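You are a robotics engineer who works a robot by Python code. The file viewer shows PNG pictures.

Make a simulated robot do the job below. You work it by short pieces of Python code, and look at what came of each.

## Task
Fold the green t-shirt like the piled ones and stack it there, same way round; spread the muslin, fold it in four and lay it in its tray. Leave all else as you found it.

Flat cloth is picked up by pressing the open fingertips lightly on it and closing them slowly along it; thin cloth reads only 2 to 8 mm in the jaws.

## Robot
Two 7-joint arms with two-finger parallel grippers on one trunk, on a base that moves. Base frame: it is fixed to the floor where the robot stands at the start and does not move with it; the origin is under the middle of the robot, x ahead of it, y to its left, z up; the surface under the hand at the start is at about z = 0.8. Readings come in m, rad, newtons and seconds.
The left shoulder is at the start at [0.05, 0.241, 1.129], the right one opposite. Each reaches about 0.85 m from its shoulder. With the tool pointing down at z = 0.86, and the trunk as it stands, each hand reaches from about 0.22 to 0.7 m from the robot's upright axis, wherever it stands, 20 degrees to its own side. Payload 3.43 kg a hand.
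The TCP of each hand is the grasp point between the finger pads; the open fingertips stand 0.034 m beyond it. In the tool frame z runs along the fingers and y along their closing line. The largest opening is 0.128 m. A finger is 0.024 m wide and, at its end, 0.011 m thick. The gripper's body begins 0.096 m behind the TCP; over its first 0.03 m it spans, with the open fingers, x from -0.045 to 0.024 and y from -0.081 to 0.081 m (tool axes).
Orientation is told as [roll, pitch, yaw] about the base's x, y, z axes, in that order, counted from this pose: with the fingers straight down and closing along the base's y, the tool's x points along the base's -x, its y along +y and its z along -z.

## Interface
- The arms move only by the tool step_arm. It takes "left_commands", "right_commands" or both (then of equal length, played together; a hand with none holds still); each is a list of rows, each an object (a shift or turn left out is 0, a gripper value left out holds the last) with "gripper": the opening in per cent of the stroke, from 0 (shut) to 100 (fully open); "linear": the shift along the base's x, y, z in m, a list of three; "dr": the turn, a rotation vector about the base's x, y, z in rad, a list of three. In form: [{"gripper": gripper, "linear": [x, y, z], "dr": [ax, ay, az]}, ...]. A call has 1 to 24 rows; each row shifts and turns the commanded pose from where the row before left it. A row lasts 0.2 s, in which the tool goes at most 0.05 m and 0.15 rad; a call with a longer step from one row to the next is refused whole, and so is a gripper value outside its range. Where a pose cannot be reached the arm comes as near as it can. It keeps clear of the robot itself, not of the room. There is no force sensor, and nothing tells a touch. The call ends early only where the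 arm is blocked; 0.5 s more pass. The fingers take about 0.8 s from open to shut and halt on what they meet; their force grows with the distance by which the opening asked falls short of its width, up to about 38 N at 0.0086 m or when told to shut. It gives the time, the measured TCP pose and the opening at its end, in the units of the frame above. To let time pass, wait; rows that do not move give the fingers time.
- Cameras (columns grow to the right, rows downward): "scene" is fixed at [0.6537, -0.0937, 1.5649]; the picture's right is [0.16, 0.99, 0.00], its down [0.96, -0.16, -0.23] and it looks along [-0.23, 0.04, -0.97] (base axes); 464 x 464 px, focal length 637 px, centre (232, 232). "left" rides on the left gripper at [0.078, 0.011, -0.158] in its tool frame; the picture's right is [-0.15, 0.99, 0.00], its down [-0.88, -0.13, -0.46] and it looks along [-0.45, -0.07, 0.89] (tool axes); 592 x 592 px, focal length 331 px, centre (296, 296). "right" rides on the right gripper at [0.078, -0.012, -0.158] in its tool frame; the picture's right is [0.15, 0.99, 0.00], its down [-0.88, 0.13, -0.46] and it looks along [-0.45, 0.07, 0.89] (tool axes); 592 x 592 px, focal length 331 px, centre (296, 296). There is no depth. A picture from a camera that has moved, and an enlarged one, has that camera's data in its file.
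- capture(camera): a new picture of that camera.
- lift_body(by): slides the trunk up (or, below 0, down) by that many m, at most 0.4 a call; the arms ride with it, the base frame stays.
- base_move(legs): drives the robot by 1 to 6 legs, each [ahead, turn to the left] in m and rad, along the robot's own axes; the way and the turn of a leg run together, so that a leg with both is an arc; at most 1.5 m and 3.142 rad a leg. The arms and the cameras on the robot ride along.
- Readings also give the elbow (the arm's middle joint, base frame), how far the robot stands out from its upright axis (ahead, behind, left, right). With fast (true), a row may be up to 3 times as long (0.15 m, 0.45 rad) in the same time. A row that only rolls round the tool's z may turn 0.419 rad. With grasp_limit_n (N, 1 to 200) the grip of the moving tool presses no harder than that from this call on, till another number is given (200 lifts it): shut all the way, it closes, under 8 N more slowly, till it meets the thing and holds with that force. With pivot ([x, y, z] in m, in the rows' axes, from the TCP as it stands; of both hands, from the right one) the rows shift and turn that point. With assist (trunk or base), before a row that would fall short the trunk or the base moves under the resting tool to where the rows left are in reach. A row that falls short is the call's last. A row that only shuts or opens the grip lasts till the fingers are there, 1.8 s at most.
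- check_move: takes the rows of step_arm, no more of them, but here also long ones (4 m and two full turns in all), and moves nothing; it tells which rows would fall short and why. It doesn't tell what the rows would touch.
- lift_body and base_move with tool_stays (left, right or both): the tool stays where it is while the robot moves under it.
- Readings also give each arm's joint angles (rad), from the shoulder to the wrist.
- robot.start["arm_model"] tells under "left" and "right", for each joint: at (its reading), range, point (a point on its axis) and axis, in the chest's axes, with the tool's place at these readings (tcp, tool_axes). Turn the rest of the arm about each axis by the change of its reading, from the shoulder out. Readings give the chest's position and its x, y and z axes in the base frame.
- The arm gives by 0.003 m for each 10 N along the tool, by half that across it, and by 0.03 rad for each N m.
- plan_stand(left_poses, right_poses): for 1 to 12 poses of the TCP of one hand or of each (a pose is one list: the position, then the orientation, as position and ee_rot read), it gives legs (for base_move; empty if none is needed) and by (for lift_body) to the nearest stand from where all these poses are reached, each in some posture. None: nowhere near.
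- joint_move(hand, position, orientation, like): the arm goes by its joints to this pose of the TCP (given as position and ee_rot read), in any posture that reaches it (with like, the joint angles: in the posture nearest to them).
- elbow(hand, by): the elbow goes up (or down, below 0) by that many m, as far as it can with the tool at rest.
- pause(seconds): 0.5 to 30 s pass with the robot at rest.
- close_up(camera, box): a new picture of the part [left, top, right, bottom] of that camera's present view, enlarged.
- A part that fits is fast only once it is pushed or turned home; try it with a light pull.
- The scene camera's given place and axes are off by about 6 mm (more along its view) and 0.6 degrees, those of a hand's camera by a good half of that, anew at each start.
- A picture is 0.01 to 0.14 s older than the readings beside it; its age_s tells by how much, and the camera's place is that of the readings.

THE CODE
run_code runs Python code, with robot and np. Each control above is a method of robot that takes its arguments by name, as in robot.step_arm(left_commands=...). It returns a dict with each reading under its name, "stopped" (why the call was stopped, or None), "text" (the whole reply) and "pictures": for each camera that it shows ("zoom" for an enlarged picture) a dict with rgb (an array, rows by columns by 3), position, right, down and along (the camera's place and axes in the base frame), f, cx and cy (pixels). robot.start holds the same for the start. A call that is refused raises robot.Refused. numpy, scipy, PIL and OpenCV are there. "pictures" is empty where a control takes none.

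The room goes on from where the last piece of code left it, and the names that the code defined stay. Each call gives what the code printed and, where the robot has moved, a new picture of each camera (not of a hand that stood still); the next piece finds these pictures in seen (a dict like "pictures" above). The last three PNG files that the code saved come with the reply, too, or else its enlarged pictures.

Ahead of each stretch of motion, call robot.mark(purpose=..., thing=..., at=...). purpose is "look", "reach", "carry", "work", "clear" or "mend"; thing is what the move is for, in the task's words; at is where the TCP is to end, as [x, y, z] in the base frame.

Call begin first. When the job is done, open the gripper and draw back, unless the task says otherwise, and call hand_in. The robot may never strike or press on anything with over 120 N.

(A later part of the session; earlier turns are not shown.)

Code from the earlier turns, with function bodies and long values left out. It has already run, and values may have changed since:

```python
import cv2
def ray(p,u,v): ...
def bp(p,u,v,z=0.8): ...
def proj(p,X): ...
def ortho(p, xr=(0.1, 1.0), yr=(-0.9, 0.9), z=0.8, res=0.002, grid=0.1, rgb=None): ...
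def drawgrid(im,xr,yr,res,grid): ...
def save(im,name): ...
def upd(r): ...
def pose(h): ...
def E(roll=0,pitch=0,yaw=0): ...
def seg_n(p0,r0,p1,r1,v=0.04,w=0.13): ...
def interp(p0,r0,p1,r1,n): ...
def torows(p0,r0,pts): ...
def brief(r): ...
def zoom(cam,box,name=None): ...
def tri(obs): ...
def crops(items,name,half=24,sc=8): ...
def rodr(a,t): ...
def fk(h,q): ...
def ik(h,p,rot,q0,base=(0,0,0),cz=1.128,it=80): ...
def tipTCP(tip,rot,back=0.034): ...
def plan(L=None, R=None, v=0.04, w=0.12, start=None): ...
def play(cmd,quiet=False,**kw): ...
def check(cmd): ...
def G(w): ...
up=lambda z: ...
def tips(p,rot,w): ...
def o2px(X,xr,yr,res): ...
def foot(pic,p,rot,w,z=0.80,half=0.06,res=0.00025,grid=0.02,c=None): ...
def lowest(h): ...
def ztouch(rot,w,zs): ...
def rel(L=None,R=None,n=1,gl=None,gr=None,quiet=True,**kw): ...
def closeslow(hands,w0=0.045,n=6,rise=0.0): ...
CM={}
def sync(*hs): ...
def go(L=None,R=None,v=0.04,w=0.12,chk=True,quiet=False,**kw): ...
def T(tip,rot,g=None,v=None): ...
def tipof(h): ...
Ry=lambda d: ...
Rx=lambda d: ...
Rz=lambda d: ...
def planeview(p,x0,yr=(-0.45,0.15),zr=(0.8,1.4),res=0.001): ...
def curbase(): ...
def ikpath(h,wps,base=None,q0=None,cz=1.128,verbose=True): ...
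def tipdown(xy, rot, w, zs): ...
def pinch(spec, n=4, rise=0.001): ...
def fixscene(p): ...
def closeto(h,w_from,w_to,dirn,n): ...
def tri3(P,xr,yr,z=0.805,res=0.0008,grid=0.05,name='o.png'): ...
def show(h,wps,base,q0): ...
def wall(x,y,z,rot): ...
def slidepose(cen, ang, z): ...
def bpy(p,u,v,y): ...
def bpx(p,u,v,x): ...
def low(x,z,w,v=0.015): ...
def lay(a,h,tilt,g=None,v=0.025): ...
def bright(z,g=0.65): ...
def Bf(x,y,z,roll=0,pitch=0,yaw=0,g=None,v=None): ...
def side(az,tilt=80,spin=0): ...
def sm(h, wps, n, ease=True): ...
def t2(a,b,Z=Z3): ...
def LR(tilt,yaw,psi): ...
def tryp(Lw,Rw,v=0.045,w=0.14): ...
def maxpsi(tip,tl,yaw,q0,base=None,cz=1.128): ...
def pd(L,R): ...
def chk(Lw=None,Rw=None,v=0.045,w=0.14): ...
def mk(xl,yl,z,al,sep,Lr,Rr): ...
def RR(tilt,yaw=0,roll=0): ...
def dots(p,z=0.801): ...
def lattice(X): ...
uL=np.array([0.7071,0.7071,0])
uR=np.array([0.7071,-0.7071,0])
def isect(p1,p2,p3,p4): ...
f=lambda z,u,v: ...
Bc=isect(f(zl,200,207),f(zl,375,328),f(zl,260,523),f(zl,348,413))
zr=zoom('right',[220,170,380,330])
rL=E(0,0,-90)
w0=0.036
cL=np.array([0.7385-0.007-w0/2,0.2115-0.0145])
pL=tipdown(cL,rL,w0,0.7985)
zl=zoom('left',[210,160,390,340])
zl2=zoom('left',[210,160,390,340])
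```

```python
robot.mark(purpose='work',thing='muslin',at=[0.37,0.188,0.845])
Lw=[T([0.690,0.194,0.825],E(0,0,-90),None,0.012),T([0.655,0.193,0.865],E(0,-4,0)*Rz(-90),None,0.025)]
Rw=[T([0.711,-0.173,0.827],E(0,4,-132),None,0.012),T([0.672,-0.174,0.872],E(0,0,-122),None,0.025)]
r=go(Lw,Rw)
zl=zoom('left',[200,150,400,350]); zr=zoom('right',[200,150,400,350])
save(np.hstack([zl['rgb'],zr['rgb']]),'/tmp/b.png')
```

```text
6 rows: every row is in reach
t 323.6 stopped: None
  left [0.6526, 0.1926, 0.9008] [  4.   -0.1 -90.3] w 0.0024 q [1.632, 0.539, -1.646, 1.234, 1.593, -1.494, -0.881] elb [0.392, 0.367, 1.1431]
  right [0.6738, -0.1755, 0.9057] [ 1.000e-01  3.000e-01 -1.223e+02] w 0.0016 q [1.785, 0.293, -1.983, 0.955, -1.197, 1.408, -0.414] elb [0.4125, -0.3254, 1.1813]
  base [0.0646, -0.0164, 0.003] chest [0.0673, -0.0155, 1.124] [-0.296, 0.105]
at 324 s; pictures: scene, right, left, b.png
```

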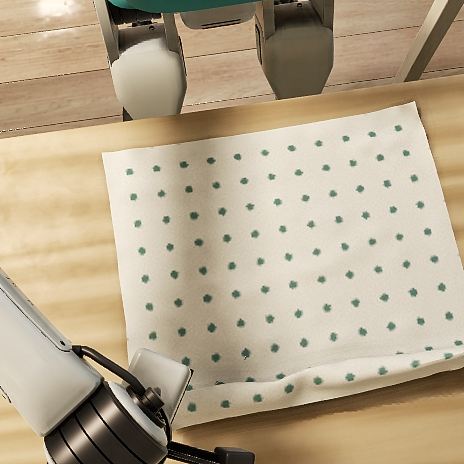

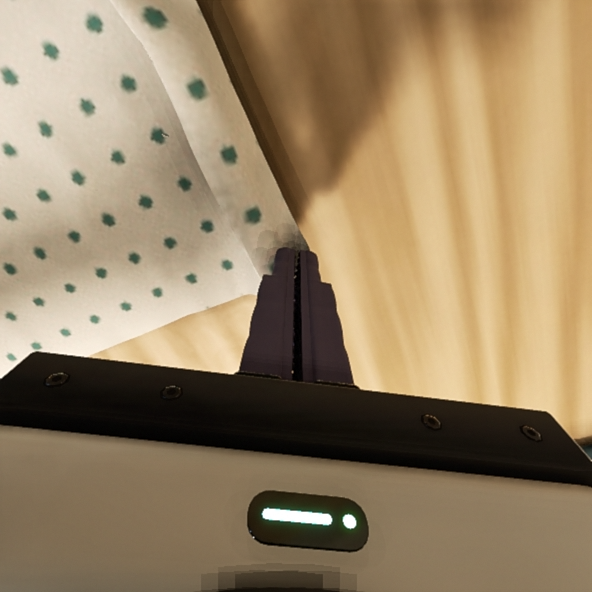

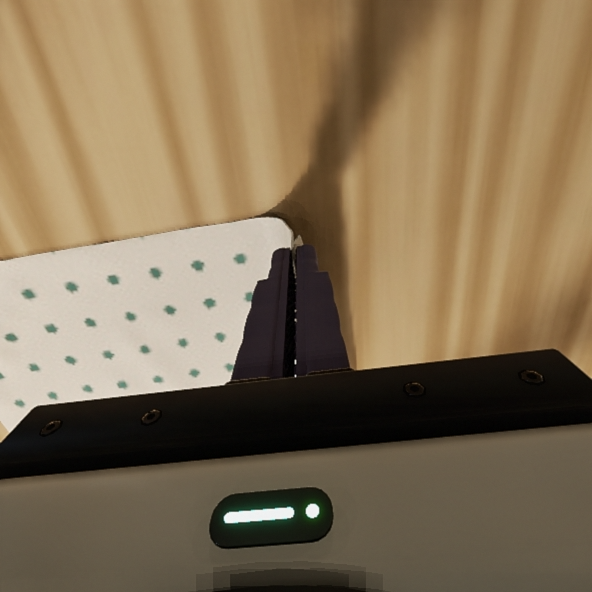

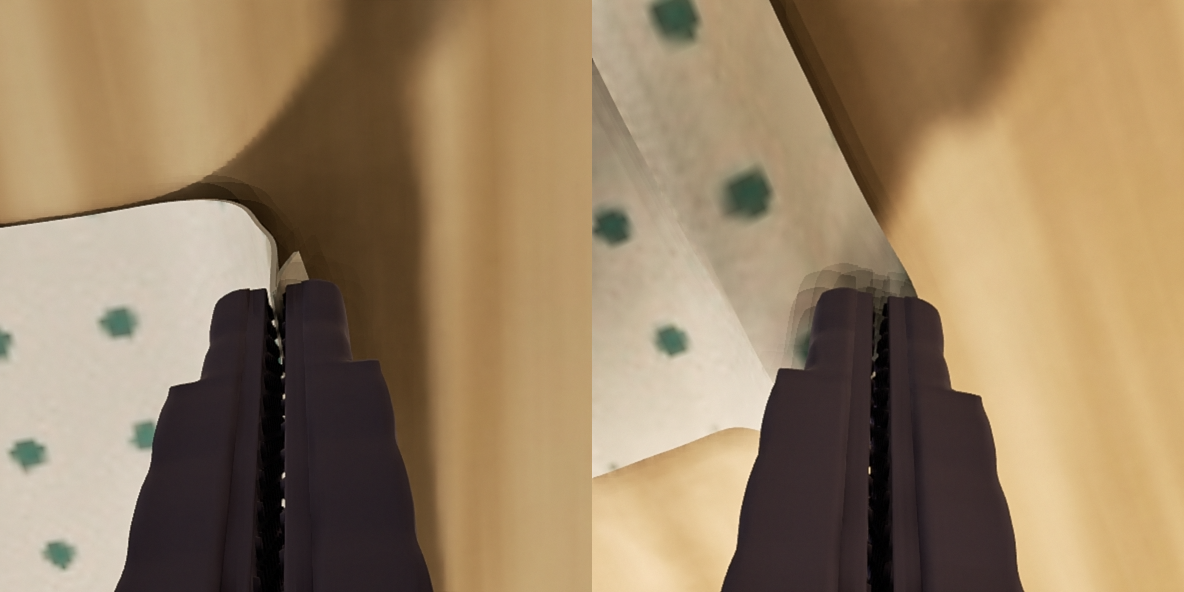

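```python
S=fixscene(robot.capture(camera='scene')['pictures']['scene'])
A0=bp(S,414.5,101,0.801); D0=bp(S,102,152,0.801); print(A0,D0)
Lw=[T([0.555,0.191,0.948],E(0,-12,0)*Rz(-90)),T([0.49,0.190,0.935],E(0,-16,0)*Rz(-90)),T([0.392,0.189,0.842],Rx(-10)*E(0,-10,0)*Rz(-90))]
Rw=[T([0.562,-0.176,0.966],E(0,-8,0)*Rz(-95)),T([0.49,-0.177,0.952],E(0,-12,0)*Rz(-78)),T([0.380,-0.177,0.843],Rx(10)*E(0,-5,0)*Rz(-55))]
r=go(Lw,Rw,v=0.03)
zl=zoom('left',[170,120,430,380]); zr=zoom('right',[170,120,430,380])
save(np.hstack([zl['rgb'],zr['rgb']]),'/tmp/b.png')
```

```text
[0.32887744 0.20150248 0.801     ] [ 0.33351991 -0.20642655  0.801     ]
14 rows: every row is in reach
t 327.2 stopped: None
  left [0.3875, 0.1946, 0.8746] [ 10.   -9.9 -90. ] w 0.0024 q [1.566, 1.239, -1.667, 2.494, 1.372, -1.295, -0.281] elb [0.2371, 0.513, 1.1234]
  right [0.3782, -0.1839, 0.8721] [  9.9   5.7 -55.2] w 0.0016 q [1.965, 1.004, -2.087, 2.457, -1.637, 1.107, -0.742] elb [0.2917, -0.5093, 1.1858]
  base [0.0647, -0.0164, 0.003] chest [0.067, -0.0156, 1.1242] [-0.296, 0.105]
at 327 s; pictures: scene, right, left, b.png
```

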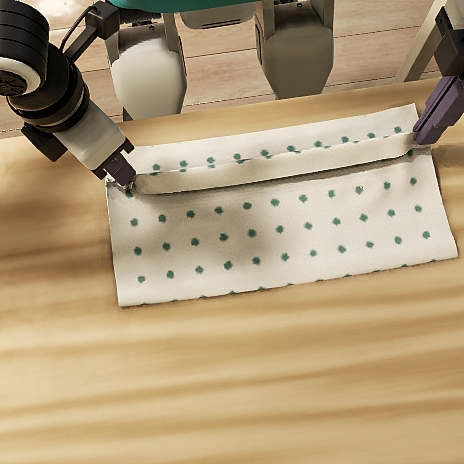

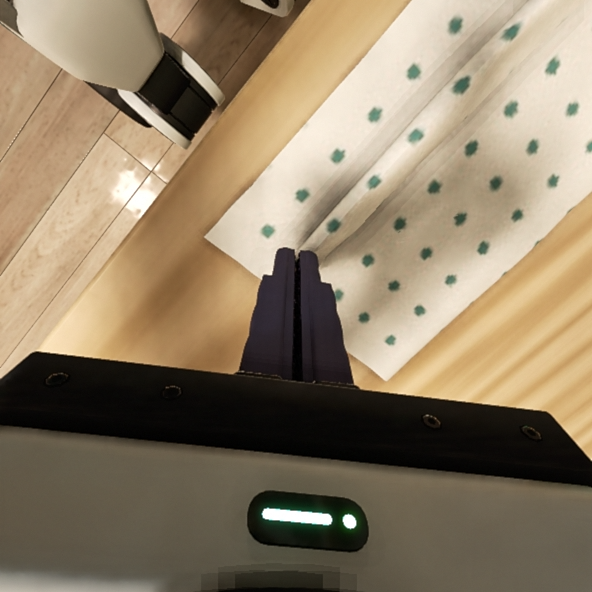

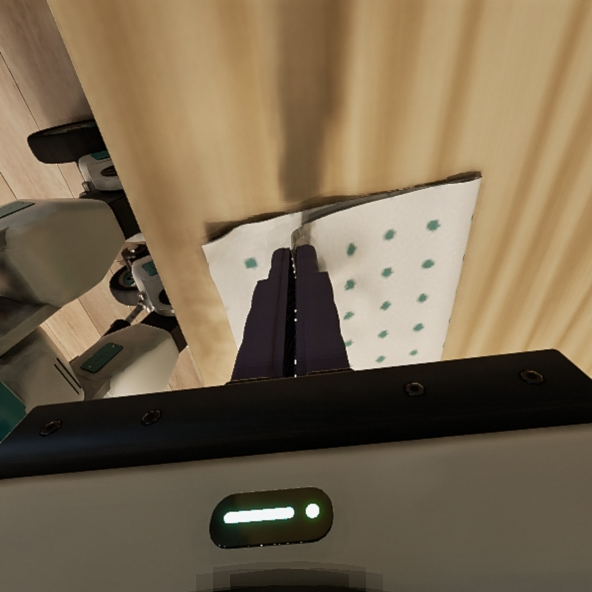

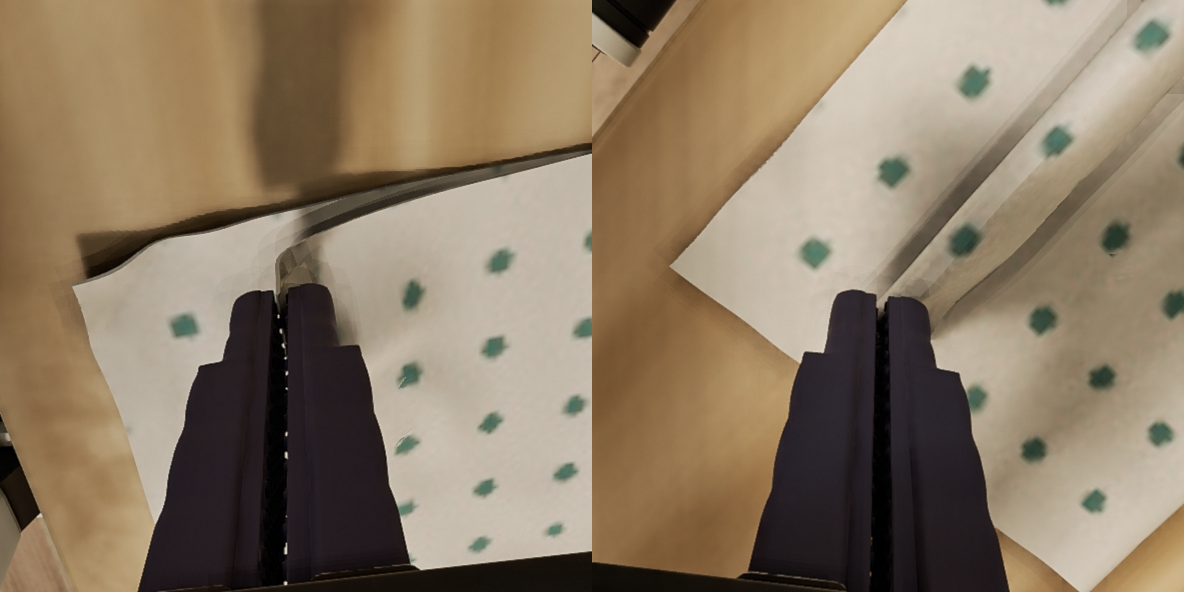

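```python
P={c:robot.capture(camera=c)['pictures'][c] for c in ['scene','right','left']}
S=fixscene(P['scene'])
print('fold R',bp(S,118,306,0.803),bp(P['right'],386,380,0.803),'fold L',bp(S,457,256,0.803),bp(P['left'],481,178,0.803))
print('A',bp(S,414.5,102,0.801),bp(P['left'],202,245,0.806),'D',bp(P['right'],204,237,0.802))
z3=zoom('scene',[90,0,464,374]); 
save(ortho(fixscene(z3),(0.29,0.58),(-0.26,0.26),0.803,0.0005,0.05),'/tmp/a.png')
z4=zoom('scene',[90,110,230,250]); z5=zoom('scene',[324,80,464,220]); save(cv2.resize(np.hstack([z4['rgb'],z5['rgb']]),None,fx=1.4,fy=1.4),'/tmp/b.png')
```

```text
fold R [ 0.53169808 -0.20943873  0.803     ] [ 0.53228995 -0.21088027  0.803     ] fold L [0.53750074 0.20549234 0.803     ] [0.54358101 0.20593182 0.803     ]
A [0.33024662 0.20118431 0.801     ] [0.33663715 0.19729649 0.806     ] D [ 0.32905462 -0.20756689  0.802     ]
at 327 s; pictures: a.png, b.png
```

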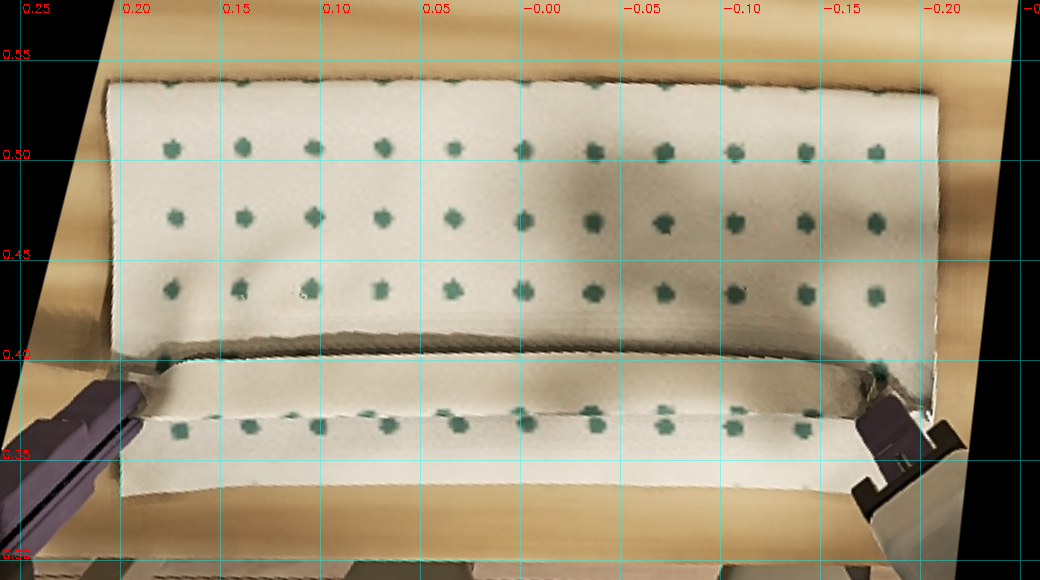

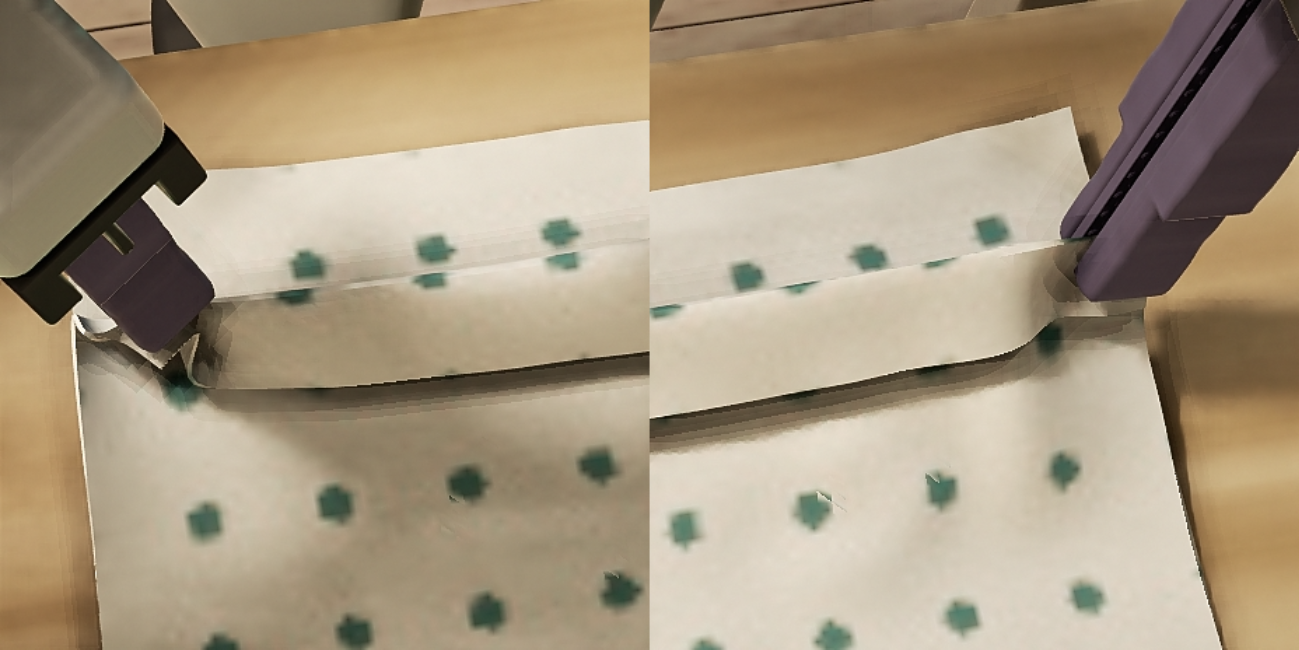

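```python
Lw=[T([0.374,0.189,0.826],Rx(-10)*E(0,-3,0)*Rz(-90),None,0.012),T([0.366,0.189,0.822],Rx(-10)*E(0,0,0)*Rz(-90),G(0.012),0.01),T([0.348,0.190,0.816],Rx(-10)*E(0,4,0)*Rz(-90),G(0.028),0.01),T([0.330,0.191,0.814],Rx(-10)*E(0,8,0)*Rz(-90),G(0.028),0.01)]
Rw=[T([0.367,-0.177,0.826],Rx(10)*E(0,-1,0)*Rz(-52),None,0.012),T([0.360,-0.179,0.822],Rx(10)*E(0,1,0)*Rz(-52),G(0.012),0.01),T([0.346,-0.188,0.816],Rx(10)*E(0,4,0)*Rz(-52),G(0.028),0.01),T([0.332,-0.196,0.814],Rx(10)*E(0,7,0)*Rz(-52),G(0.028),0.01)]
r=go(Lw,Rw)
zl=zoom('left',[170,120,430,380]); zr=zoom('right',[170,120,430,380])
save(np.hstack([zl['rgb'],zr['rgb']]),'/tmp/b.png')
z3=zoom('scene',[90,0,464,374]); 
save(ortho(fixscene(z3),(0.29,0.58),(-0.26,0.26),0.803,0.0005,0.05),'/tmp/a.png')
```

```text
7 rows: every row is in reach
t 329.1 stopped: None
  left [0.3366, 0.1962, 0.8487] [ -7.9  -9.9 -90.2] w 0.0285 q [1.545, 1.203, -1.744, 2.403, 1.614, -1.339, -0.414] elb [0.2448, 0.5075, 1.1206]
  right [0.3377, -0.2008, 0.8455] [  0.7  12.2 -51.3] w 0.0277 q [1.908, 1.038, -2.154, 2.417, -1.503, 1.114, -0.96] elb [0.2856, -0.5129, 1.1708]
  base [0.0646, -0.0164, 0.003] chest [0.0669, -0.0156, 1.1242] [-0.296, 0.105]
at 329 s; pictures: scene, right, left, b.png, a.png
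```

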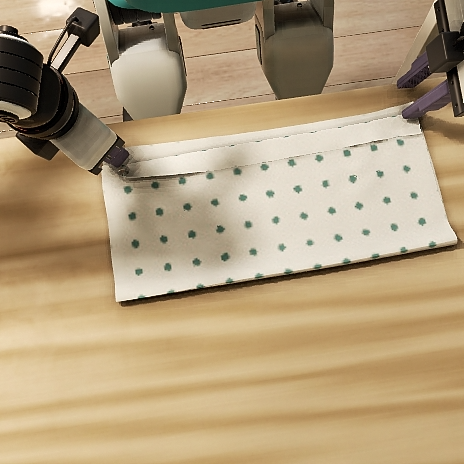

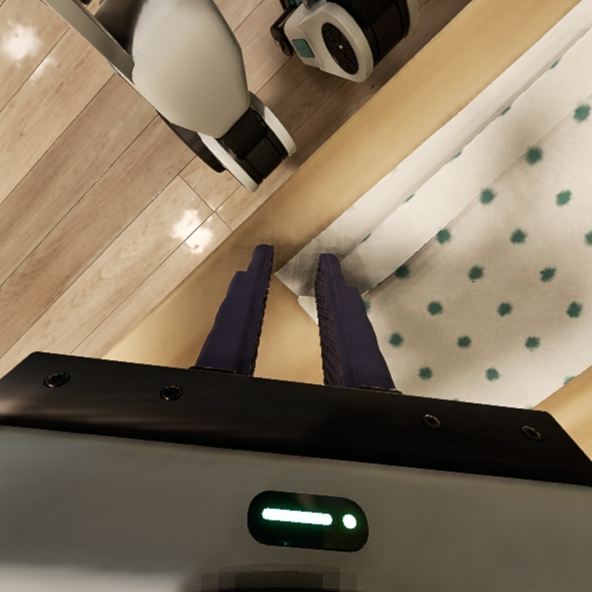

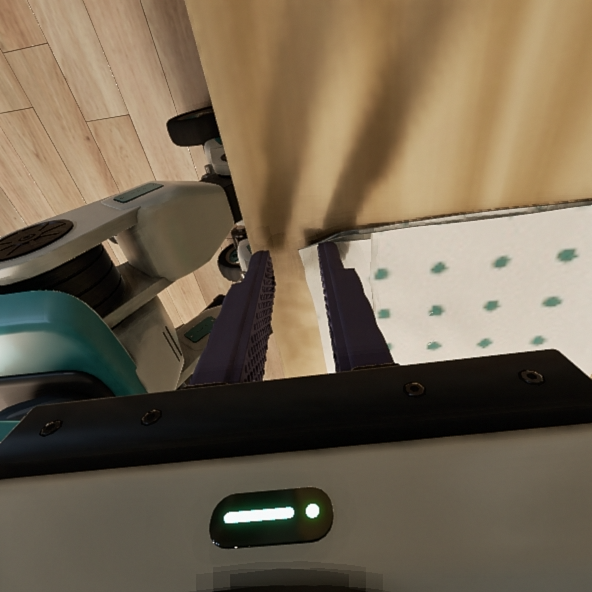

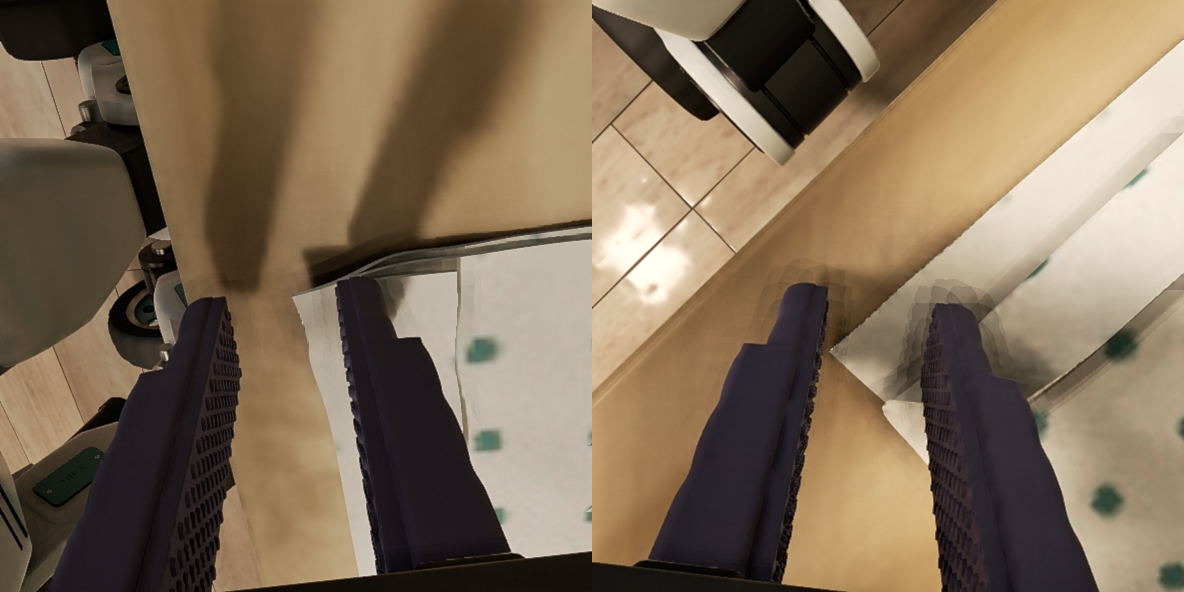

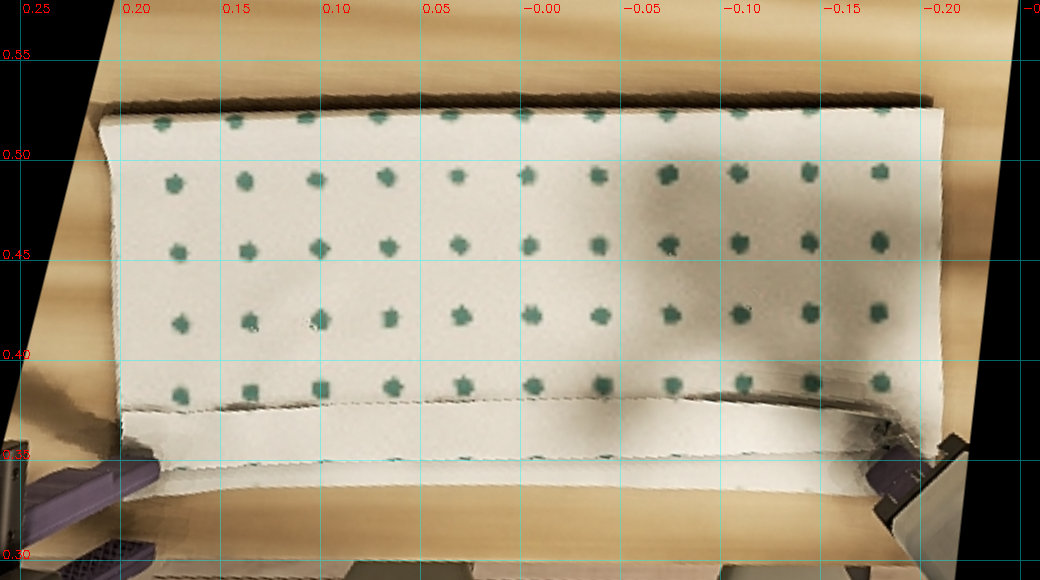

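```python
robot.mark(purpose='mend',thing='muslin',at=[0.396,0.11,0.836])
rs=Ry(0.7)*E(0,0,-90)
print(rs.apply([0,-0.035,0]))
Lw=[T([0.335,0.19,0.838],Rx(-8)*E(0,6,0)*Rz(-90),G(0.028),0.025),T([0.385,0.125,0.845],rs,0.0,0.03),T([0.397,0.11,0.818],rs,0.0,0.02)]
Rw=[T([0.337,-0.195,0.838],Rx(8)*E(0,5,0)*Rz(-58),G(0.028),0.025),T([0.385,-0.128,0.845],rs*Rz(6),0.0,0.03),T([0.397,-0.11,0.818],rs,0.0,0.02)]
r=go(Lw,Rw,w=0.14)
zl=zoom('left',[170,120,430,380]); zr=zoom('right',[170,120,430,380])
save(np.hstack([zl['rgb'],zr['rgb']]),'/tmp/b.png')
z3=zoom('scene',[90,0,464,374]); 
save(ortho(fixscene(z3),(0.29,0.58),(-0.26,0.26),0.803,0.0005,0.05),'/tmp/a.png')
```

```text
[-3.49973879e-02 -3.88578059e-18  4.27595029e-04]
7 rows: every row is in reach
t 331.7 stopped: None
  left [0.3996, 0.1091, 0.8534] [ -0.7   0.2 -90.4] w 0.0001 q [1.597, 0.672, -1.735, 2.206, 1.511, -1.443, -0.045] elb [0.373, 0.4036, 1.1278]
  right [0.4007, -0.1107, 0.8492] [ -0.6   0.4 -89.8] w 0.0 q [1.902, 0.489, -2.058, 2.164, -1.485, 1.136, 0.01] elb [0.3886, -0.3851, 1.21]
  base [0.0647, -0.0164, 0.003] chest [0.0669, -0.0157, 1.1262] [-0.296, 0.105]
at 332 s; pictures: scene, right, left, b.png, a.png
```

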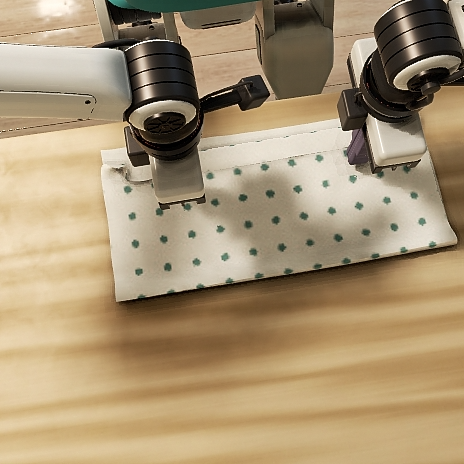

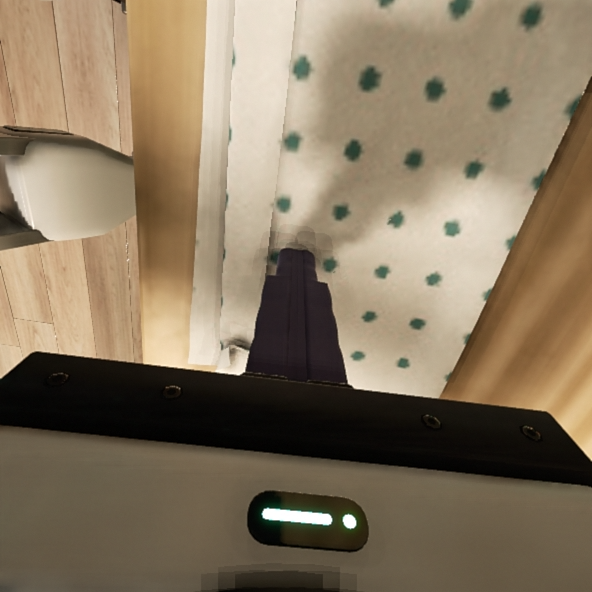

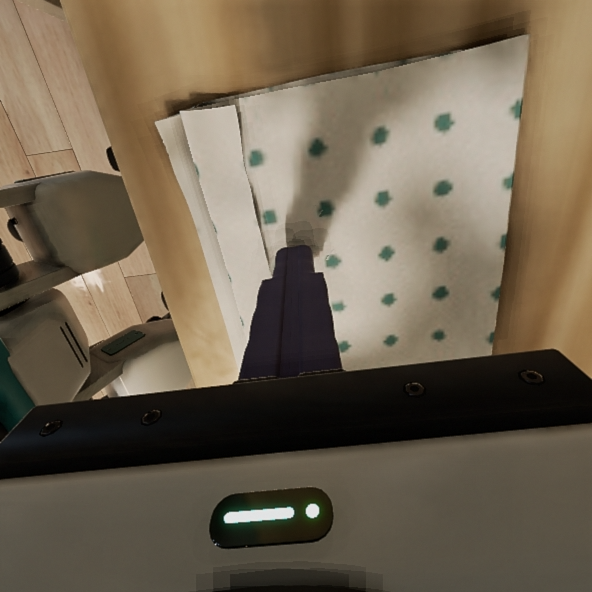

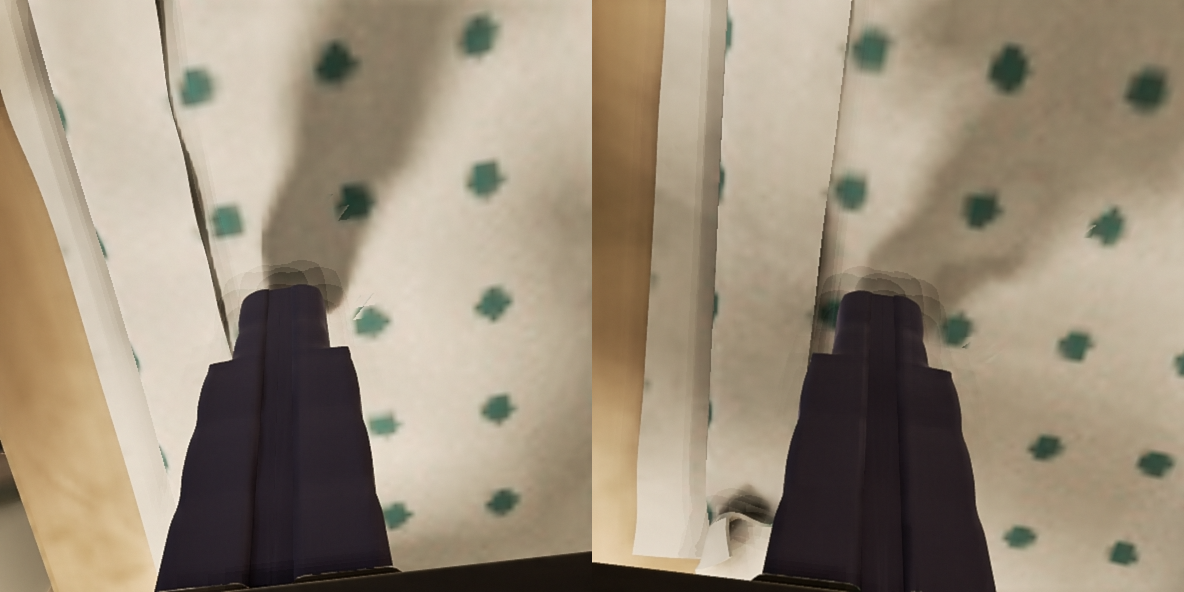

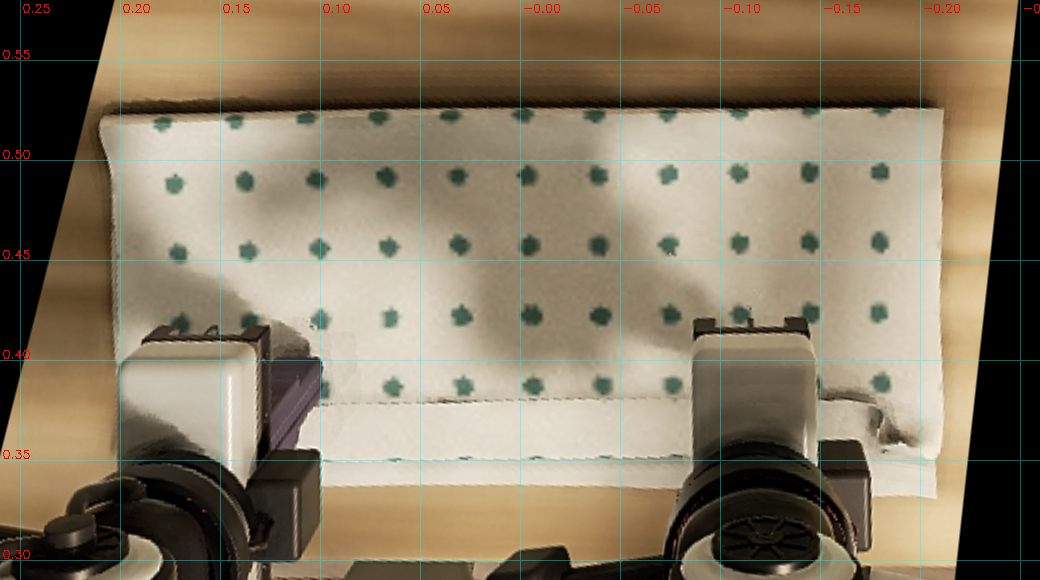

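```python
pl=tipdown([0.396,0.11],rs,0.0,0.8000); pr=tipdown([0.396,-0.11],rs,0.0,0.8025)
r=go([(pl,rs,0.0,0.006)],[(pr,rs,0.0,0.006)],quiet=True); print(lowest('left'),lowest('right'))
def smooth(hs,w,n,dz=0.0005):
    cmd={}
    for h,u in hs.items():
        d=np.array([u[0],u[1],0])*(w/2)+[0,0,dz]
        # the jaws start late: their orders lead the arm by one row
        rows=[dict(gripper=G(w*min(1,(i+1)/n)),linear=((d/n) if i>0 else d*0).tolist()) for i in range(n+1)]
        cmd[h+'_commands']=rows; CM[h]=(CM[h][0]+d,CM[h][1])
    return play(cmd)
if max(lowest('left'),lowest('right'))<0.8045:
    r=smooth({'left':(-1,0),'right':(-1,0)},0.066,9); print(lowest('left'),lowest('right'))
zl=zoom('left',[170,120,430,380]); zr=zoom('right',[170,120,430,380])
save(np.hstack([zl['rgb'],zr['rgb']]),'/tmp/b.png')
z3=zoom('scene',[90,0,464,374]); 
save(ortho(fixscene(z3),(0.29,0.58),(-0.26,0.26),0.803,0.0005,0.05),'/tmp/a.png')
```

```text
3 rows: every row is in reach
0.802011500259466 0.802021486155279
t 340.0 stopped: None
  left [0.363, 0.1101, 0.8366] [ -0.6   0.1 -89.9] w 0.0656 q [1.552, 0.682, -1.765, 2.32, 1.429, -1.433, 0.075] elb [0.3711, 0.4097, 1.1199]
  right [0.3656, -0.1091, 0.8359] [ -0.4   0.3 -90.2] w 0.0657 q [1.878, 0.469, -2.073, 2.272, -1.578, 1.115, 0.171] elb [0.3899, -0.3804, 1.2051]
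  base [0.0647, -0.0164, 0.003] chest [0.0668, -0.0157, 1.1263] [-0.296, 0.105]
0.8020963356709435 0.8015225034435584
at 340 s; pictures: scene, right, left, b.png, a.png
```

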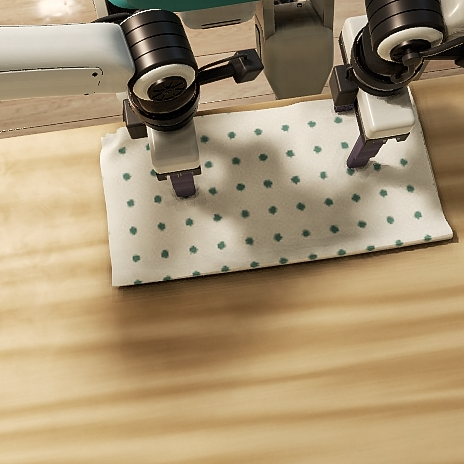

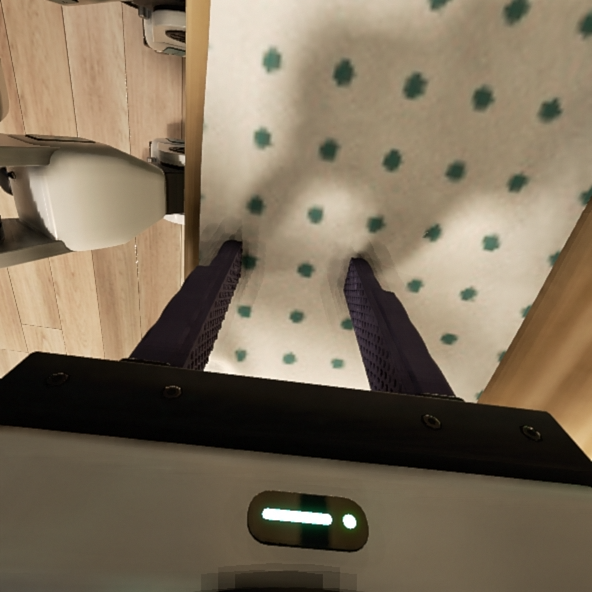

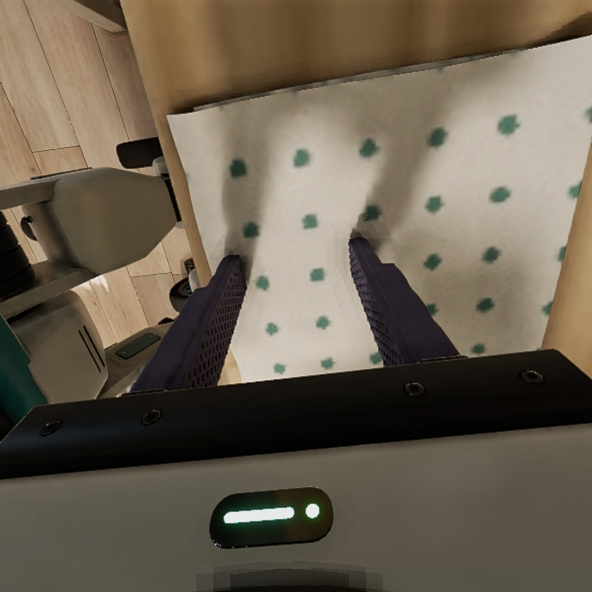

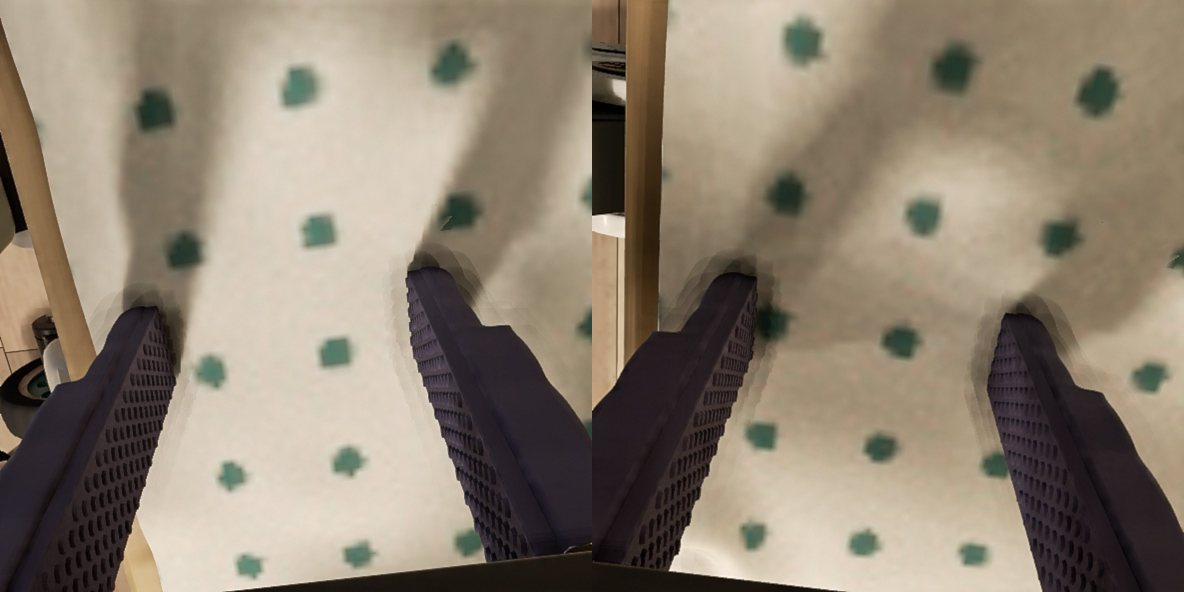

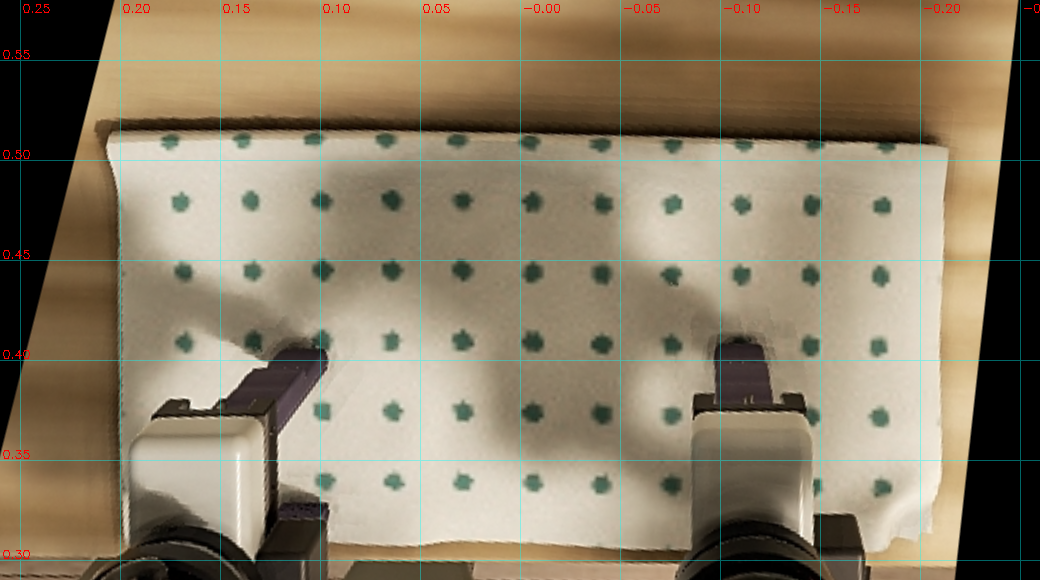

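```python
import linecache,re
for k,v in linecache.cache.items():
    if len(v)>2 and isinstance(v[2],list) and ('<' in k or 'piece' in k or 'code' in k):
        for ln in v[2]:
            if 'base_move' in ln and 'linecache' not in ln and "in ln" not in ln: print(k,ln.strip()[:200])
z4=zoom('scene',[80,100,180,200]); zl=zoom('left',[140,20,340,220])
save(np.hstack([cv2.resize(z4['rgb'],(592,592)),zl['rgb']]),'/tmp/b.png')
```

```text
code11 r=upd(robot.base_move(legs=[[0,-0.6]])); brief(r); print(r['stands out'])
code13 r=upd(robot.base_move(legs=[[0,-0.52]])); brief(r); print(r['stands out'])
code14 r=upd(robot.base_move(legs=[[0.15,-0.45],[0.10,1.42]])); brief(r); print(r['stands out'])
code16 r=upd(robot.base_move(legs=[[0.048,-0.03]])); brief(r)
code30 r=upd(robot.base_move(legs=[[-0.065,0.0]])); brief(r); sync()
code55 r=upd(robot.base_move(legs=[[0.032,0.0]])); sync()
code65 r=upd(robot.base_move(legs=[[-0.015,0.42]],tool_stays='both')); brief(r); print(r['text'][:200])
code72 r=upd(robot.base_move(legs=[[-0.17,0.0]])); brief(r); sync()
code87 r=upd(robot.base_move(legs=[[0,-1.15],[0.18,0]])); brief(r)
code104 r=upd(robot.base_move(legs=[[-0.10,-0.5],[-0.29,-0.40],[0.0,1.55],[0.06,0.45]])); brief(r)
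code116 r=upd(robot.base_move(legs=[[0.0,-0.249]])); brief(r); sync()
at 340 s; pictures: b.png
```

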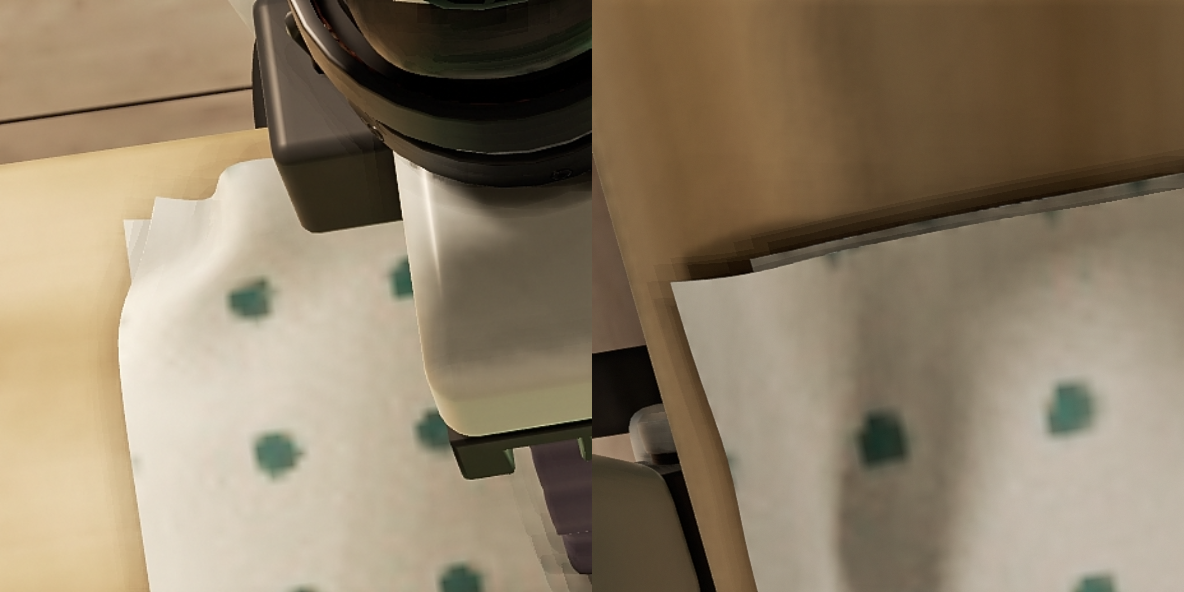

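```python
S=fixscene(robot.capture(camera='scene')['pictures']['scene'])
X=dots(S,0.803); print(np.round(X[np.abs(X[:,1]+0.006)<0.015],4))
rN=E(0,-2,0); rF=E(0,13,0); yc=-0.006; w0=0.05
Lw=[T([0.363,0.108,0.83],rs,G(0.06),0.02),T([0.345,0.04,0.855],E(0,0,-30),G(w0)),T([0.338,yc,0.83],rN,G(w0))]
Rw=[T([0.37,-0.11,0.83],rs,G(0.06),0.02),T([0.47,-0.07,0.86],E(0,8,-35),G(w0)),T([0.488,yc,0.83],rF,G(w0))]
print(chk(Lw,Rw))
Lw2=Lw+[T([0.338,yc,0.802],rN),T([0.37,yc,0.93],rN),T([0.42,yc,1.05],E(0,-8,0)),T([0.47,0.047,1.11],Rz(-45)*Rx(12)*Ry(-10)),T([0.53,0.069,1.14],Ry(-28)*Rx(-9)*Rz(-90))]
Rw2=Rw+[T([0.488,yc,0.802],rF),T([0.52,yc,0.93],rF),T([0.57,yc,1.05],E(0,8,0)),T([0.576,-0.059,1.11],Rz(-45)*Rx(12)*Ry(8)),T([0.53,-0.081,1.14],Ry(-28)*Rx(9)*Rz(-90))]
print(chk(Lw2,Rw2)); ikpath('left',Lw2); ikpath('right',Rw2);
for w in (Lw2[-2],Rw2[-2],Lw2[-1],Rw2[-1]): print(np.round(w[1].apply([0,0,-1]),2))
```

```text
[[ 0.3388 -0.0062  0.803 ]
 [ 0.3742 -0.0056  0.803 ]
 [ 0.4097 -0.0064  0.803 ]
 [ 0.4441 -0.0054  0.803 ]
 [ 0.48   -0.0057  0.803 ]
 [ 0.5094 -0.0036  0.803 ]]
(True, '15 rows: every row is in reach')
(True, '34 rows: every row is in reach')
  left [0.36 0.11 0.86] err 0.000 [ 1.6   0.68 -1.71  2.33  1.52 -1.46  0.07] elb [0.37 0.41 1.13] wr [0.37 0.11 1.1 ]
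  left [0.34 0.04 0.89] err 0.000 [ 1.63  0.42 -1.64  2.27  1.59 -1.5   1.32] elb [0.41 0.33 1.14] wr [0.35 0.04 1.12]
  left [ 0.34 -0.01  0.86] err 0.000 [ 1.59  0.23 -1.69  2.19  1.49 -1.48  1.96] elb [0.42 0.28 1.13] wr [ 0.33 -0.01  1.1 ]
  left [ 0.34 -0.01  0.84] err 0.000 [ 1.54  0.22 -1.75  2.17  1.41 -1.45  1.96] elb [0.42 0.28 1.12] wr [ 0.33 -0.01  1.07]
  left [ 0.37 -0.01  0.96] err 0.000 [ 1.76  0.27 -1.49  2.08  1.76 -1.61  1.81] elb [0.41 0.29 1.19] wr [ 0.36 -0.01  1.2 ]
  left [ 0.42 -0.01  1.08] err 0.000 [ 1.96  0.26 -1.33  1.84  1.89 -1.79  1.65] elb [0.4  0.29 1.25] wr [ 0.38 -0.01  1.32]
  left [0.46 0.05 1.14] err 0.000 [ 1.98  0.36 -1.22  1.78  1.79 -1.95  0.68] elb [0.39 0.32 1.25] wr [0.4  0.04 1.37]
  left [0.51 0.07 1.17] err 0.000 [ 1.91  0.54 -1.11  1.86  1.6  -1.82 -0.28] elb [0.37 0.37 1.23] wr [0.4  0.11 1.38]
  right [ 0.37 -0.11  0.86] err 0.000 [ 1.93  0.49 -2.03  2.26 -1.48  1.16  0.11] elb [ 0.38 -0.39  1.22] wr [ 0.37 -0.11  1.1 ]
  right [ 0.47 -0.07  0.89] err 0.000 [ 1.82  0.43 -1.87  1.77 -1.25  1.3  -1.28] elb [ 0.4  -0.37  1.19] wr [ 0.5  -0.09  1.13]
  right [ 0.5  -0.01  0.86] err 0.000 [ 1.67  0.12 -1.82  1.36 -1.21  1.45 -1.97] elb [ 0.43 -0.27  1.15] wr [ 0.55 -0.01  1.09]
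  right [ 0.5  -0.01  0.84] err 0.000 [ 1.62  0.11 -1.85  1.34 -1.24  1.4  -1.98] elb [ 0.43 -0.27  1.14] wr [ 0.55 -0.01  1.07]
  right [ 0.53 -0.01  0.96] err 0.000 [ 1.81  0.08 -1.73  1.17 -1.1   1.65 -2.07] elb [ 0.42 -0.26  1.2 ] wr [ 0.58 -0.01  1.19]
  right [ 0.57 -0.01  1.08] err 0.000 [ 1.98 -0.07 -1.67  0.75 -1.09  1.87 -2.27] elb [ 0.4  -0.21  1.25] wr [ 0.61 -0.01  1.32]
  right [ 0.57 -0.07  1.14] err 0.000 [ 2.11  0.34 -1.64  1.21 -1.01  1.62 -1.44] elb [ 0.37 -0.34  1.28] wr [ 0.56 -0.12  1.37]
  right [ 0.51 -0.09  1.17] err 0.000 [ 2.44  0.55 -1.76  1.84 -1.21  1.36 -0.33] elb [ 0.3  -0.4   1.33] wr [ 0.4  -0.12  1.38]
[ 0.27  0.02 -0.96]
[ 0.05  0.24 -0.97]
[ 0.46 -0.16 -0.87]
[ 0.46  0.16 -0.87]
at 340 s; pictures: scene
```

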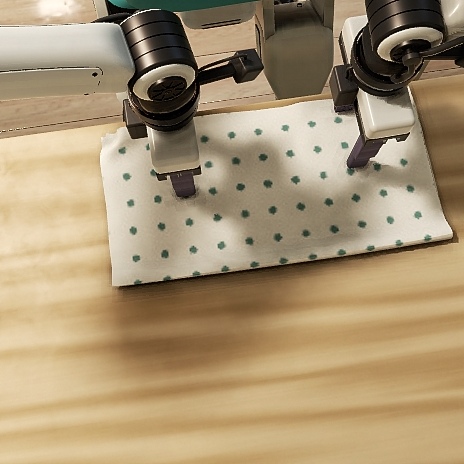

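```python
robot.mark(purpose='reach',thing='muslin',at=[0.336,yc,0.836])
Lw=[T([0.363,0.108,0.826],rs,G(0.06),0.02),T([0.345,0.045,0.85],E(0,0,-30),G(w0)),T([0.335,yc,0.822],rN,G(w0))]
Rw=[T([0.37,-0.11,0.826],rs,G(0.06),0.02),T([0.465,-0.07,0.855],E(0,9,-35),G(w0)),T([0.479,yc,0.824],rF,G(w0))]
r=go(Lw,Rw,w=0.14)
print(tipof('left'),tipof('right'),lowest('left'),lowest('right'))
zl=zoom('left',[170,120,430,380]); zr=zoom('right',[170,120,430,380])
save(np.hstack([zl['rgb'],zr['rgb']]),'/tmp/b.png')
```

```text
15 rows: every row is in reach
t 343.5 stopped: None
  left [0.3347, -0.0065, 0.8575] [ 0.2 -1.6  0.2] w 0.0503 q [1.593, 0.225, -1.7, 2.183, 1.492, -1.47, 1.963] elb [0.4217, 0.2756, 1.132]
  right [0.4901, -0.0039, 0.8552] [ 0.1 13.5 -0.1] w 0.05 q [1.653, 0.122, -1.813, 1.375, -1.22, 1.442, -1.948] elb [0.4282, -0.2759, 1.1437]
  base [0.0647, -0.0164, 0.003] chest [0.0673, -0.0163, 1.125] [-0.296, 0.105]
[ 0.33565146 -0.00639419  0.82351348] [ 0.48215032 -0.00385805  0.82214246] 0.8230691166436861 0.8193016754065512
at 343 s; pictures: scene, right, left, b.png
```

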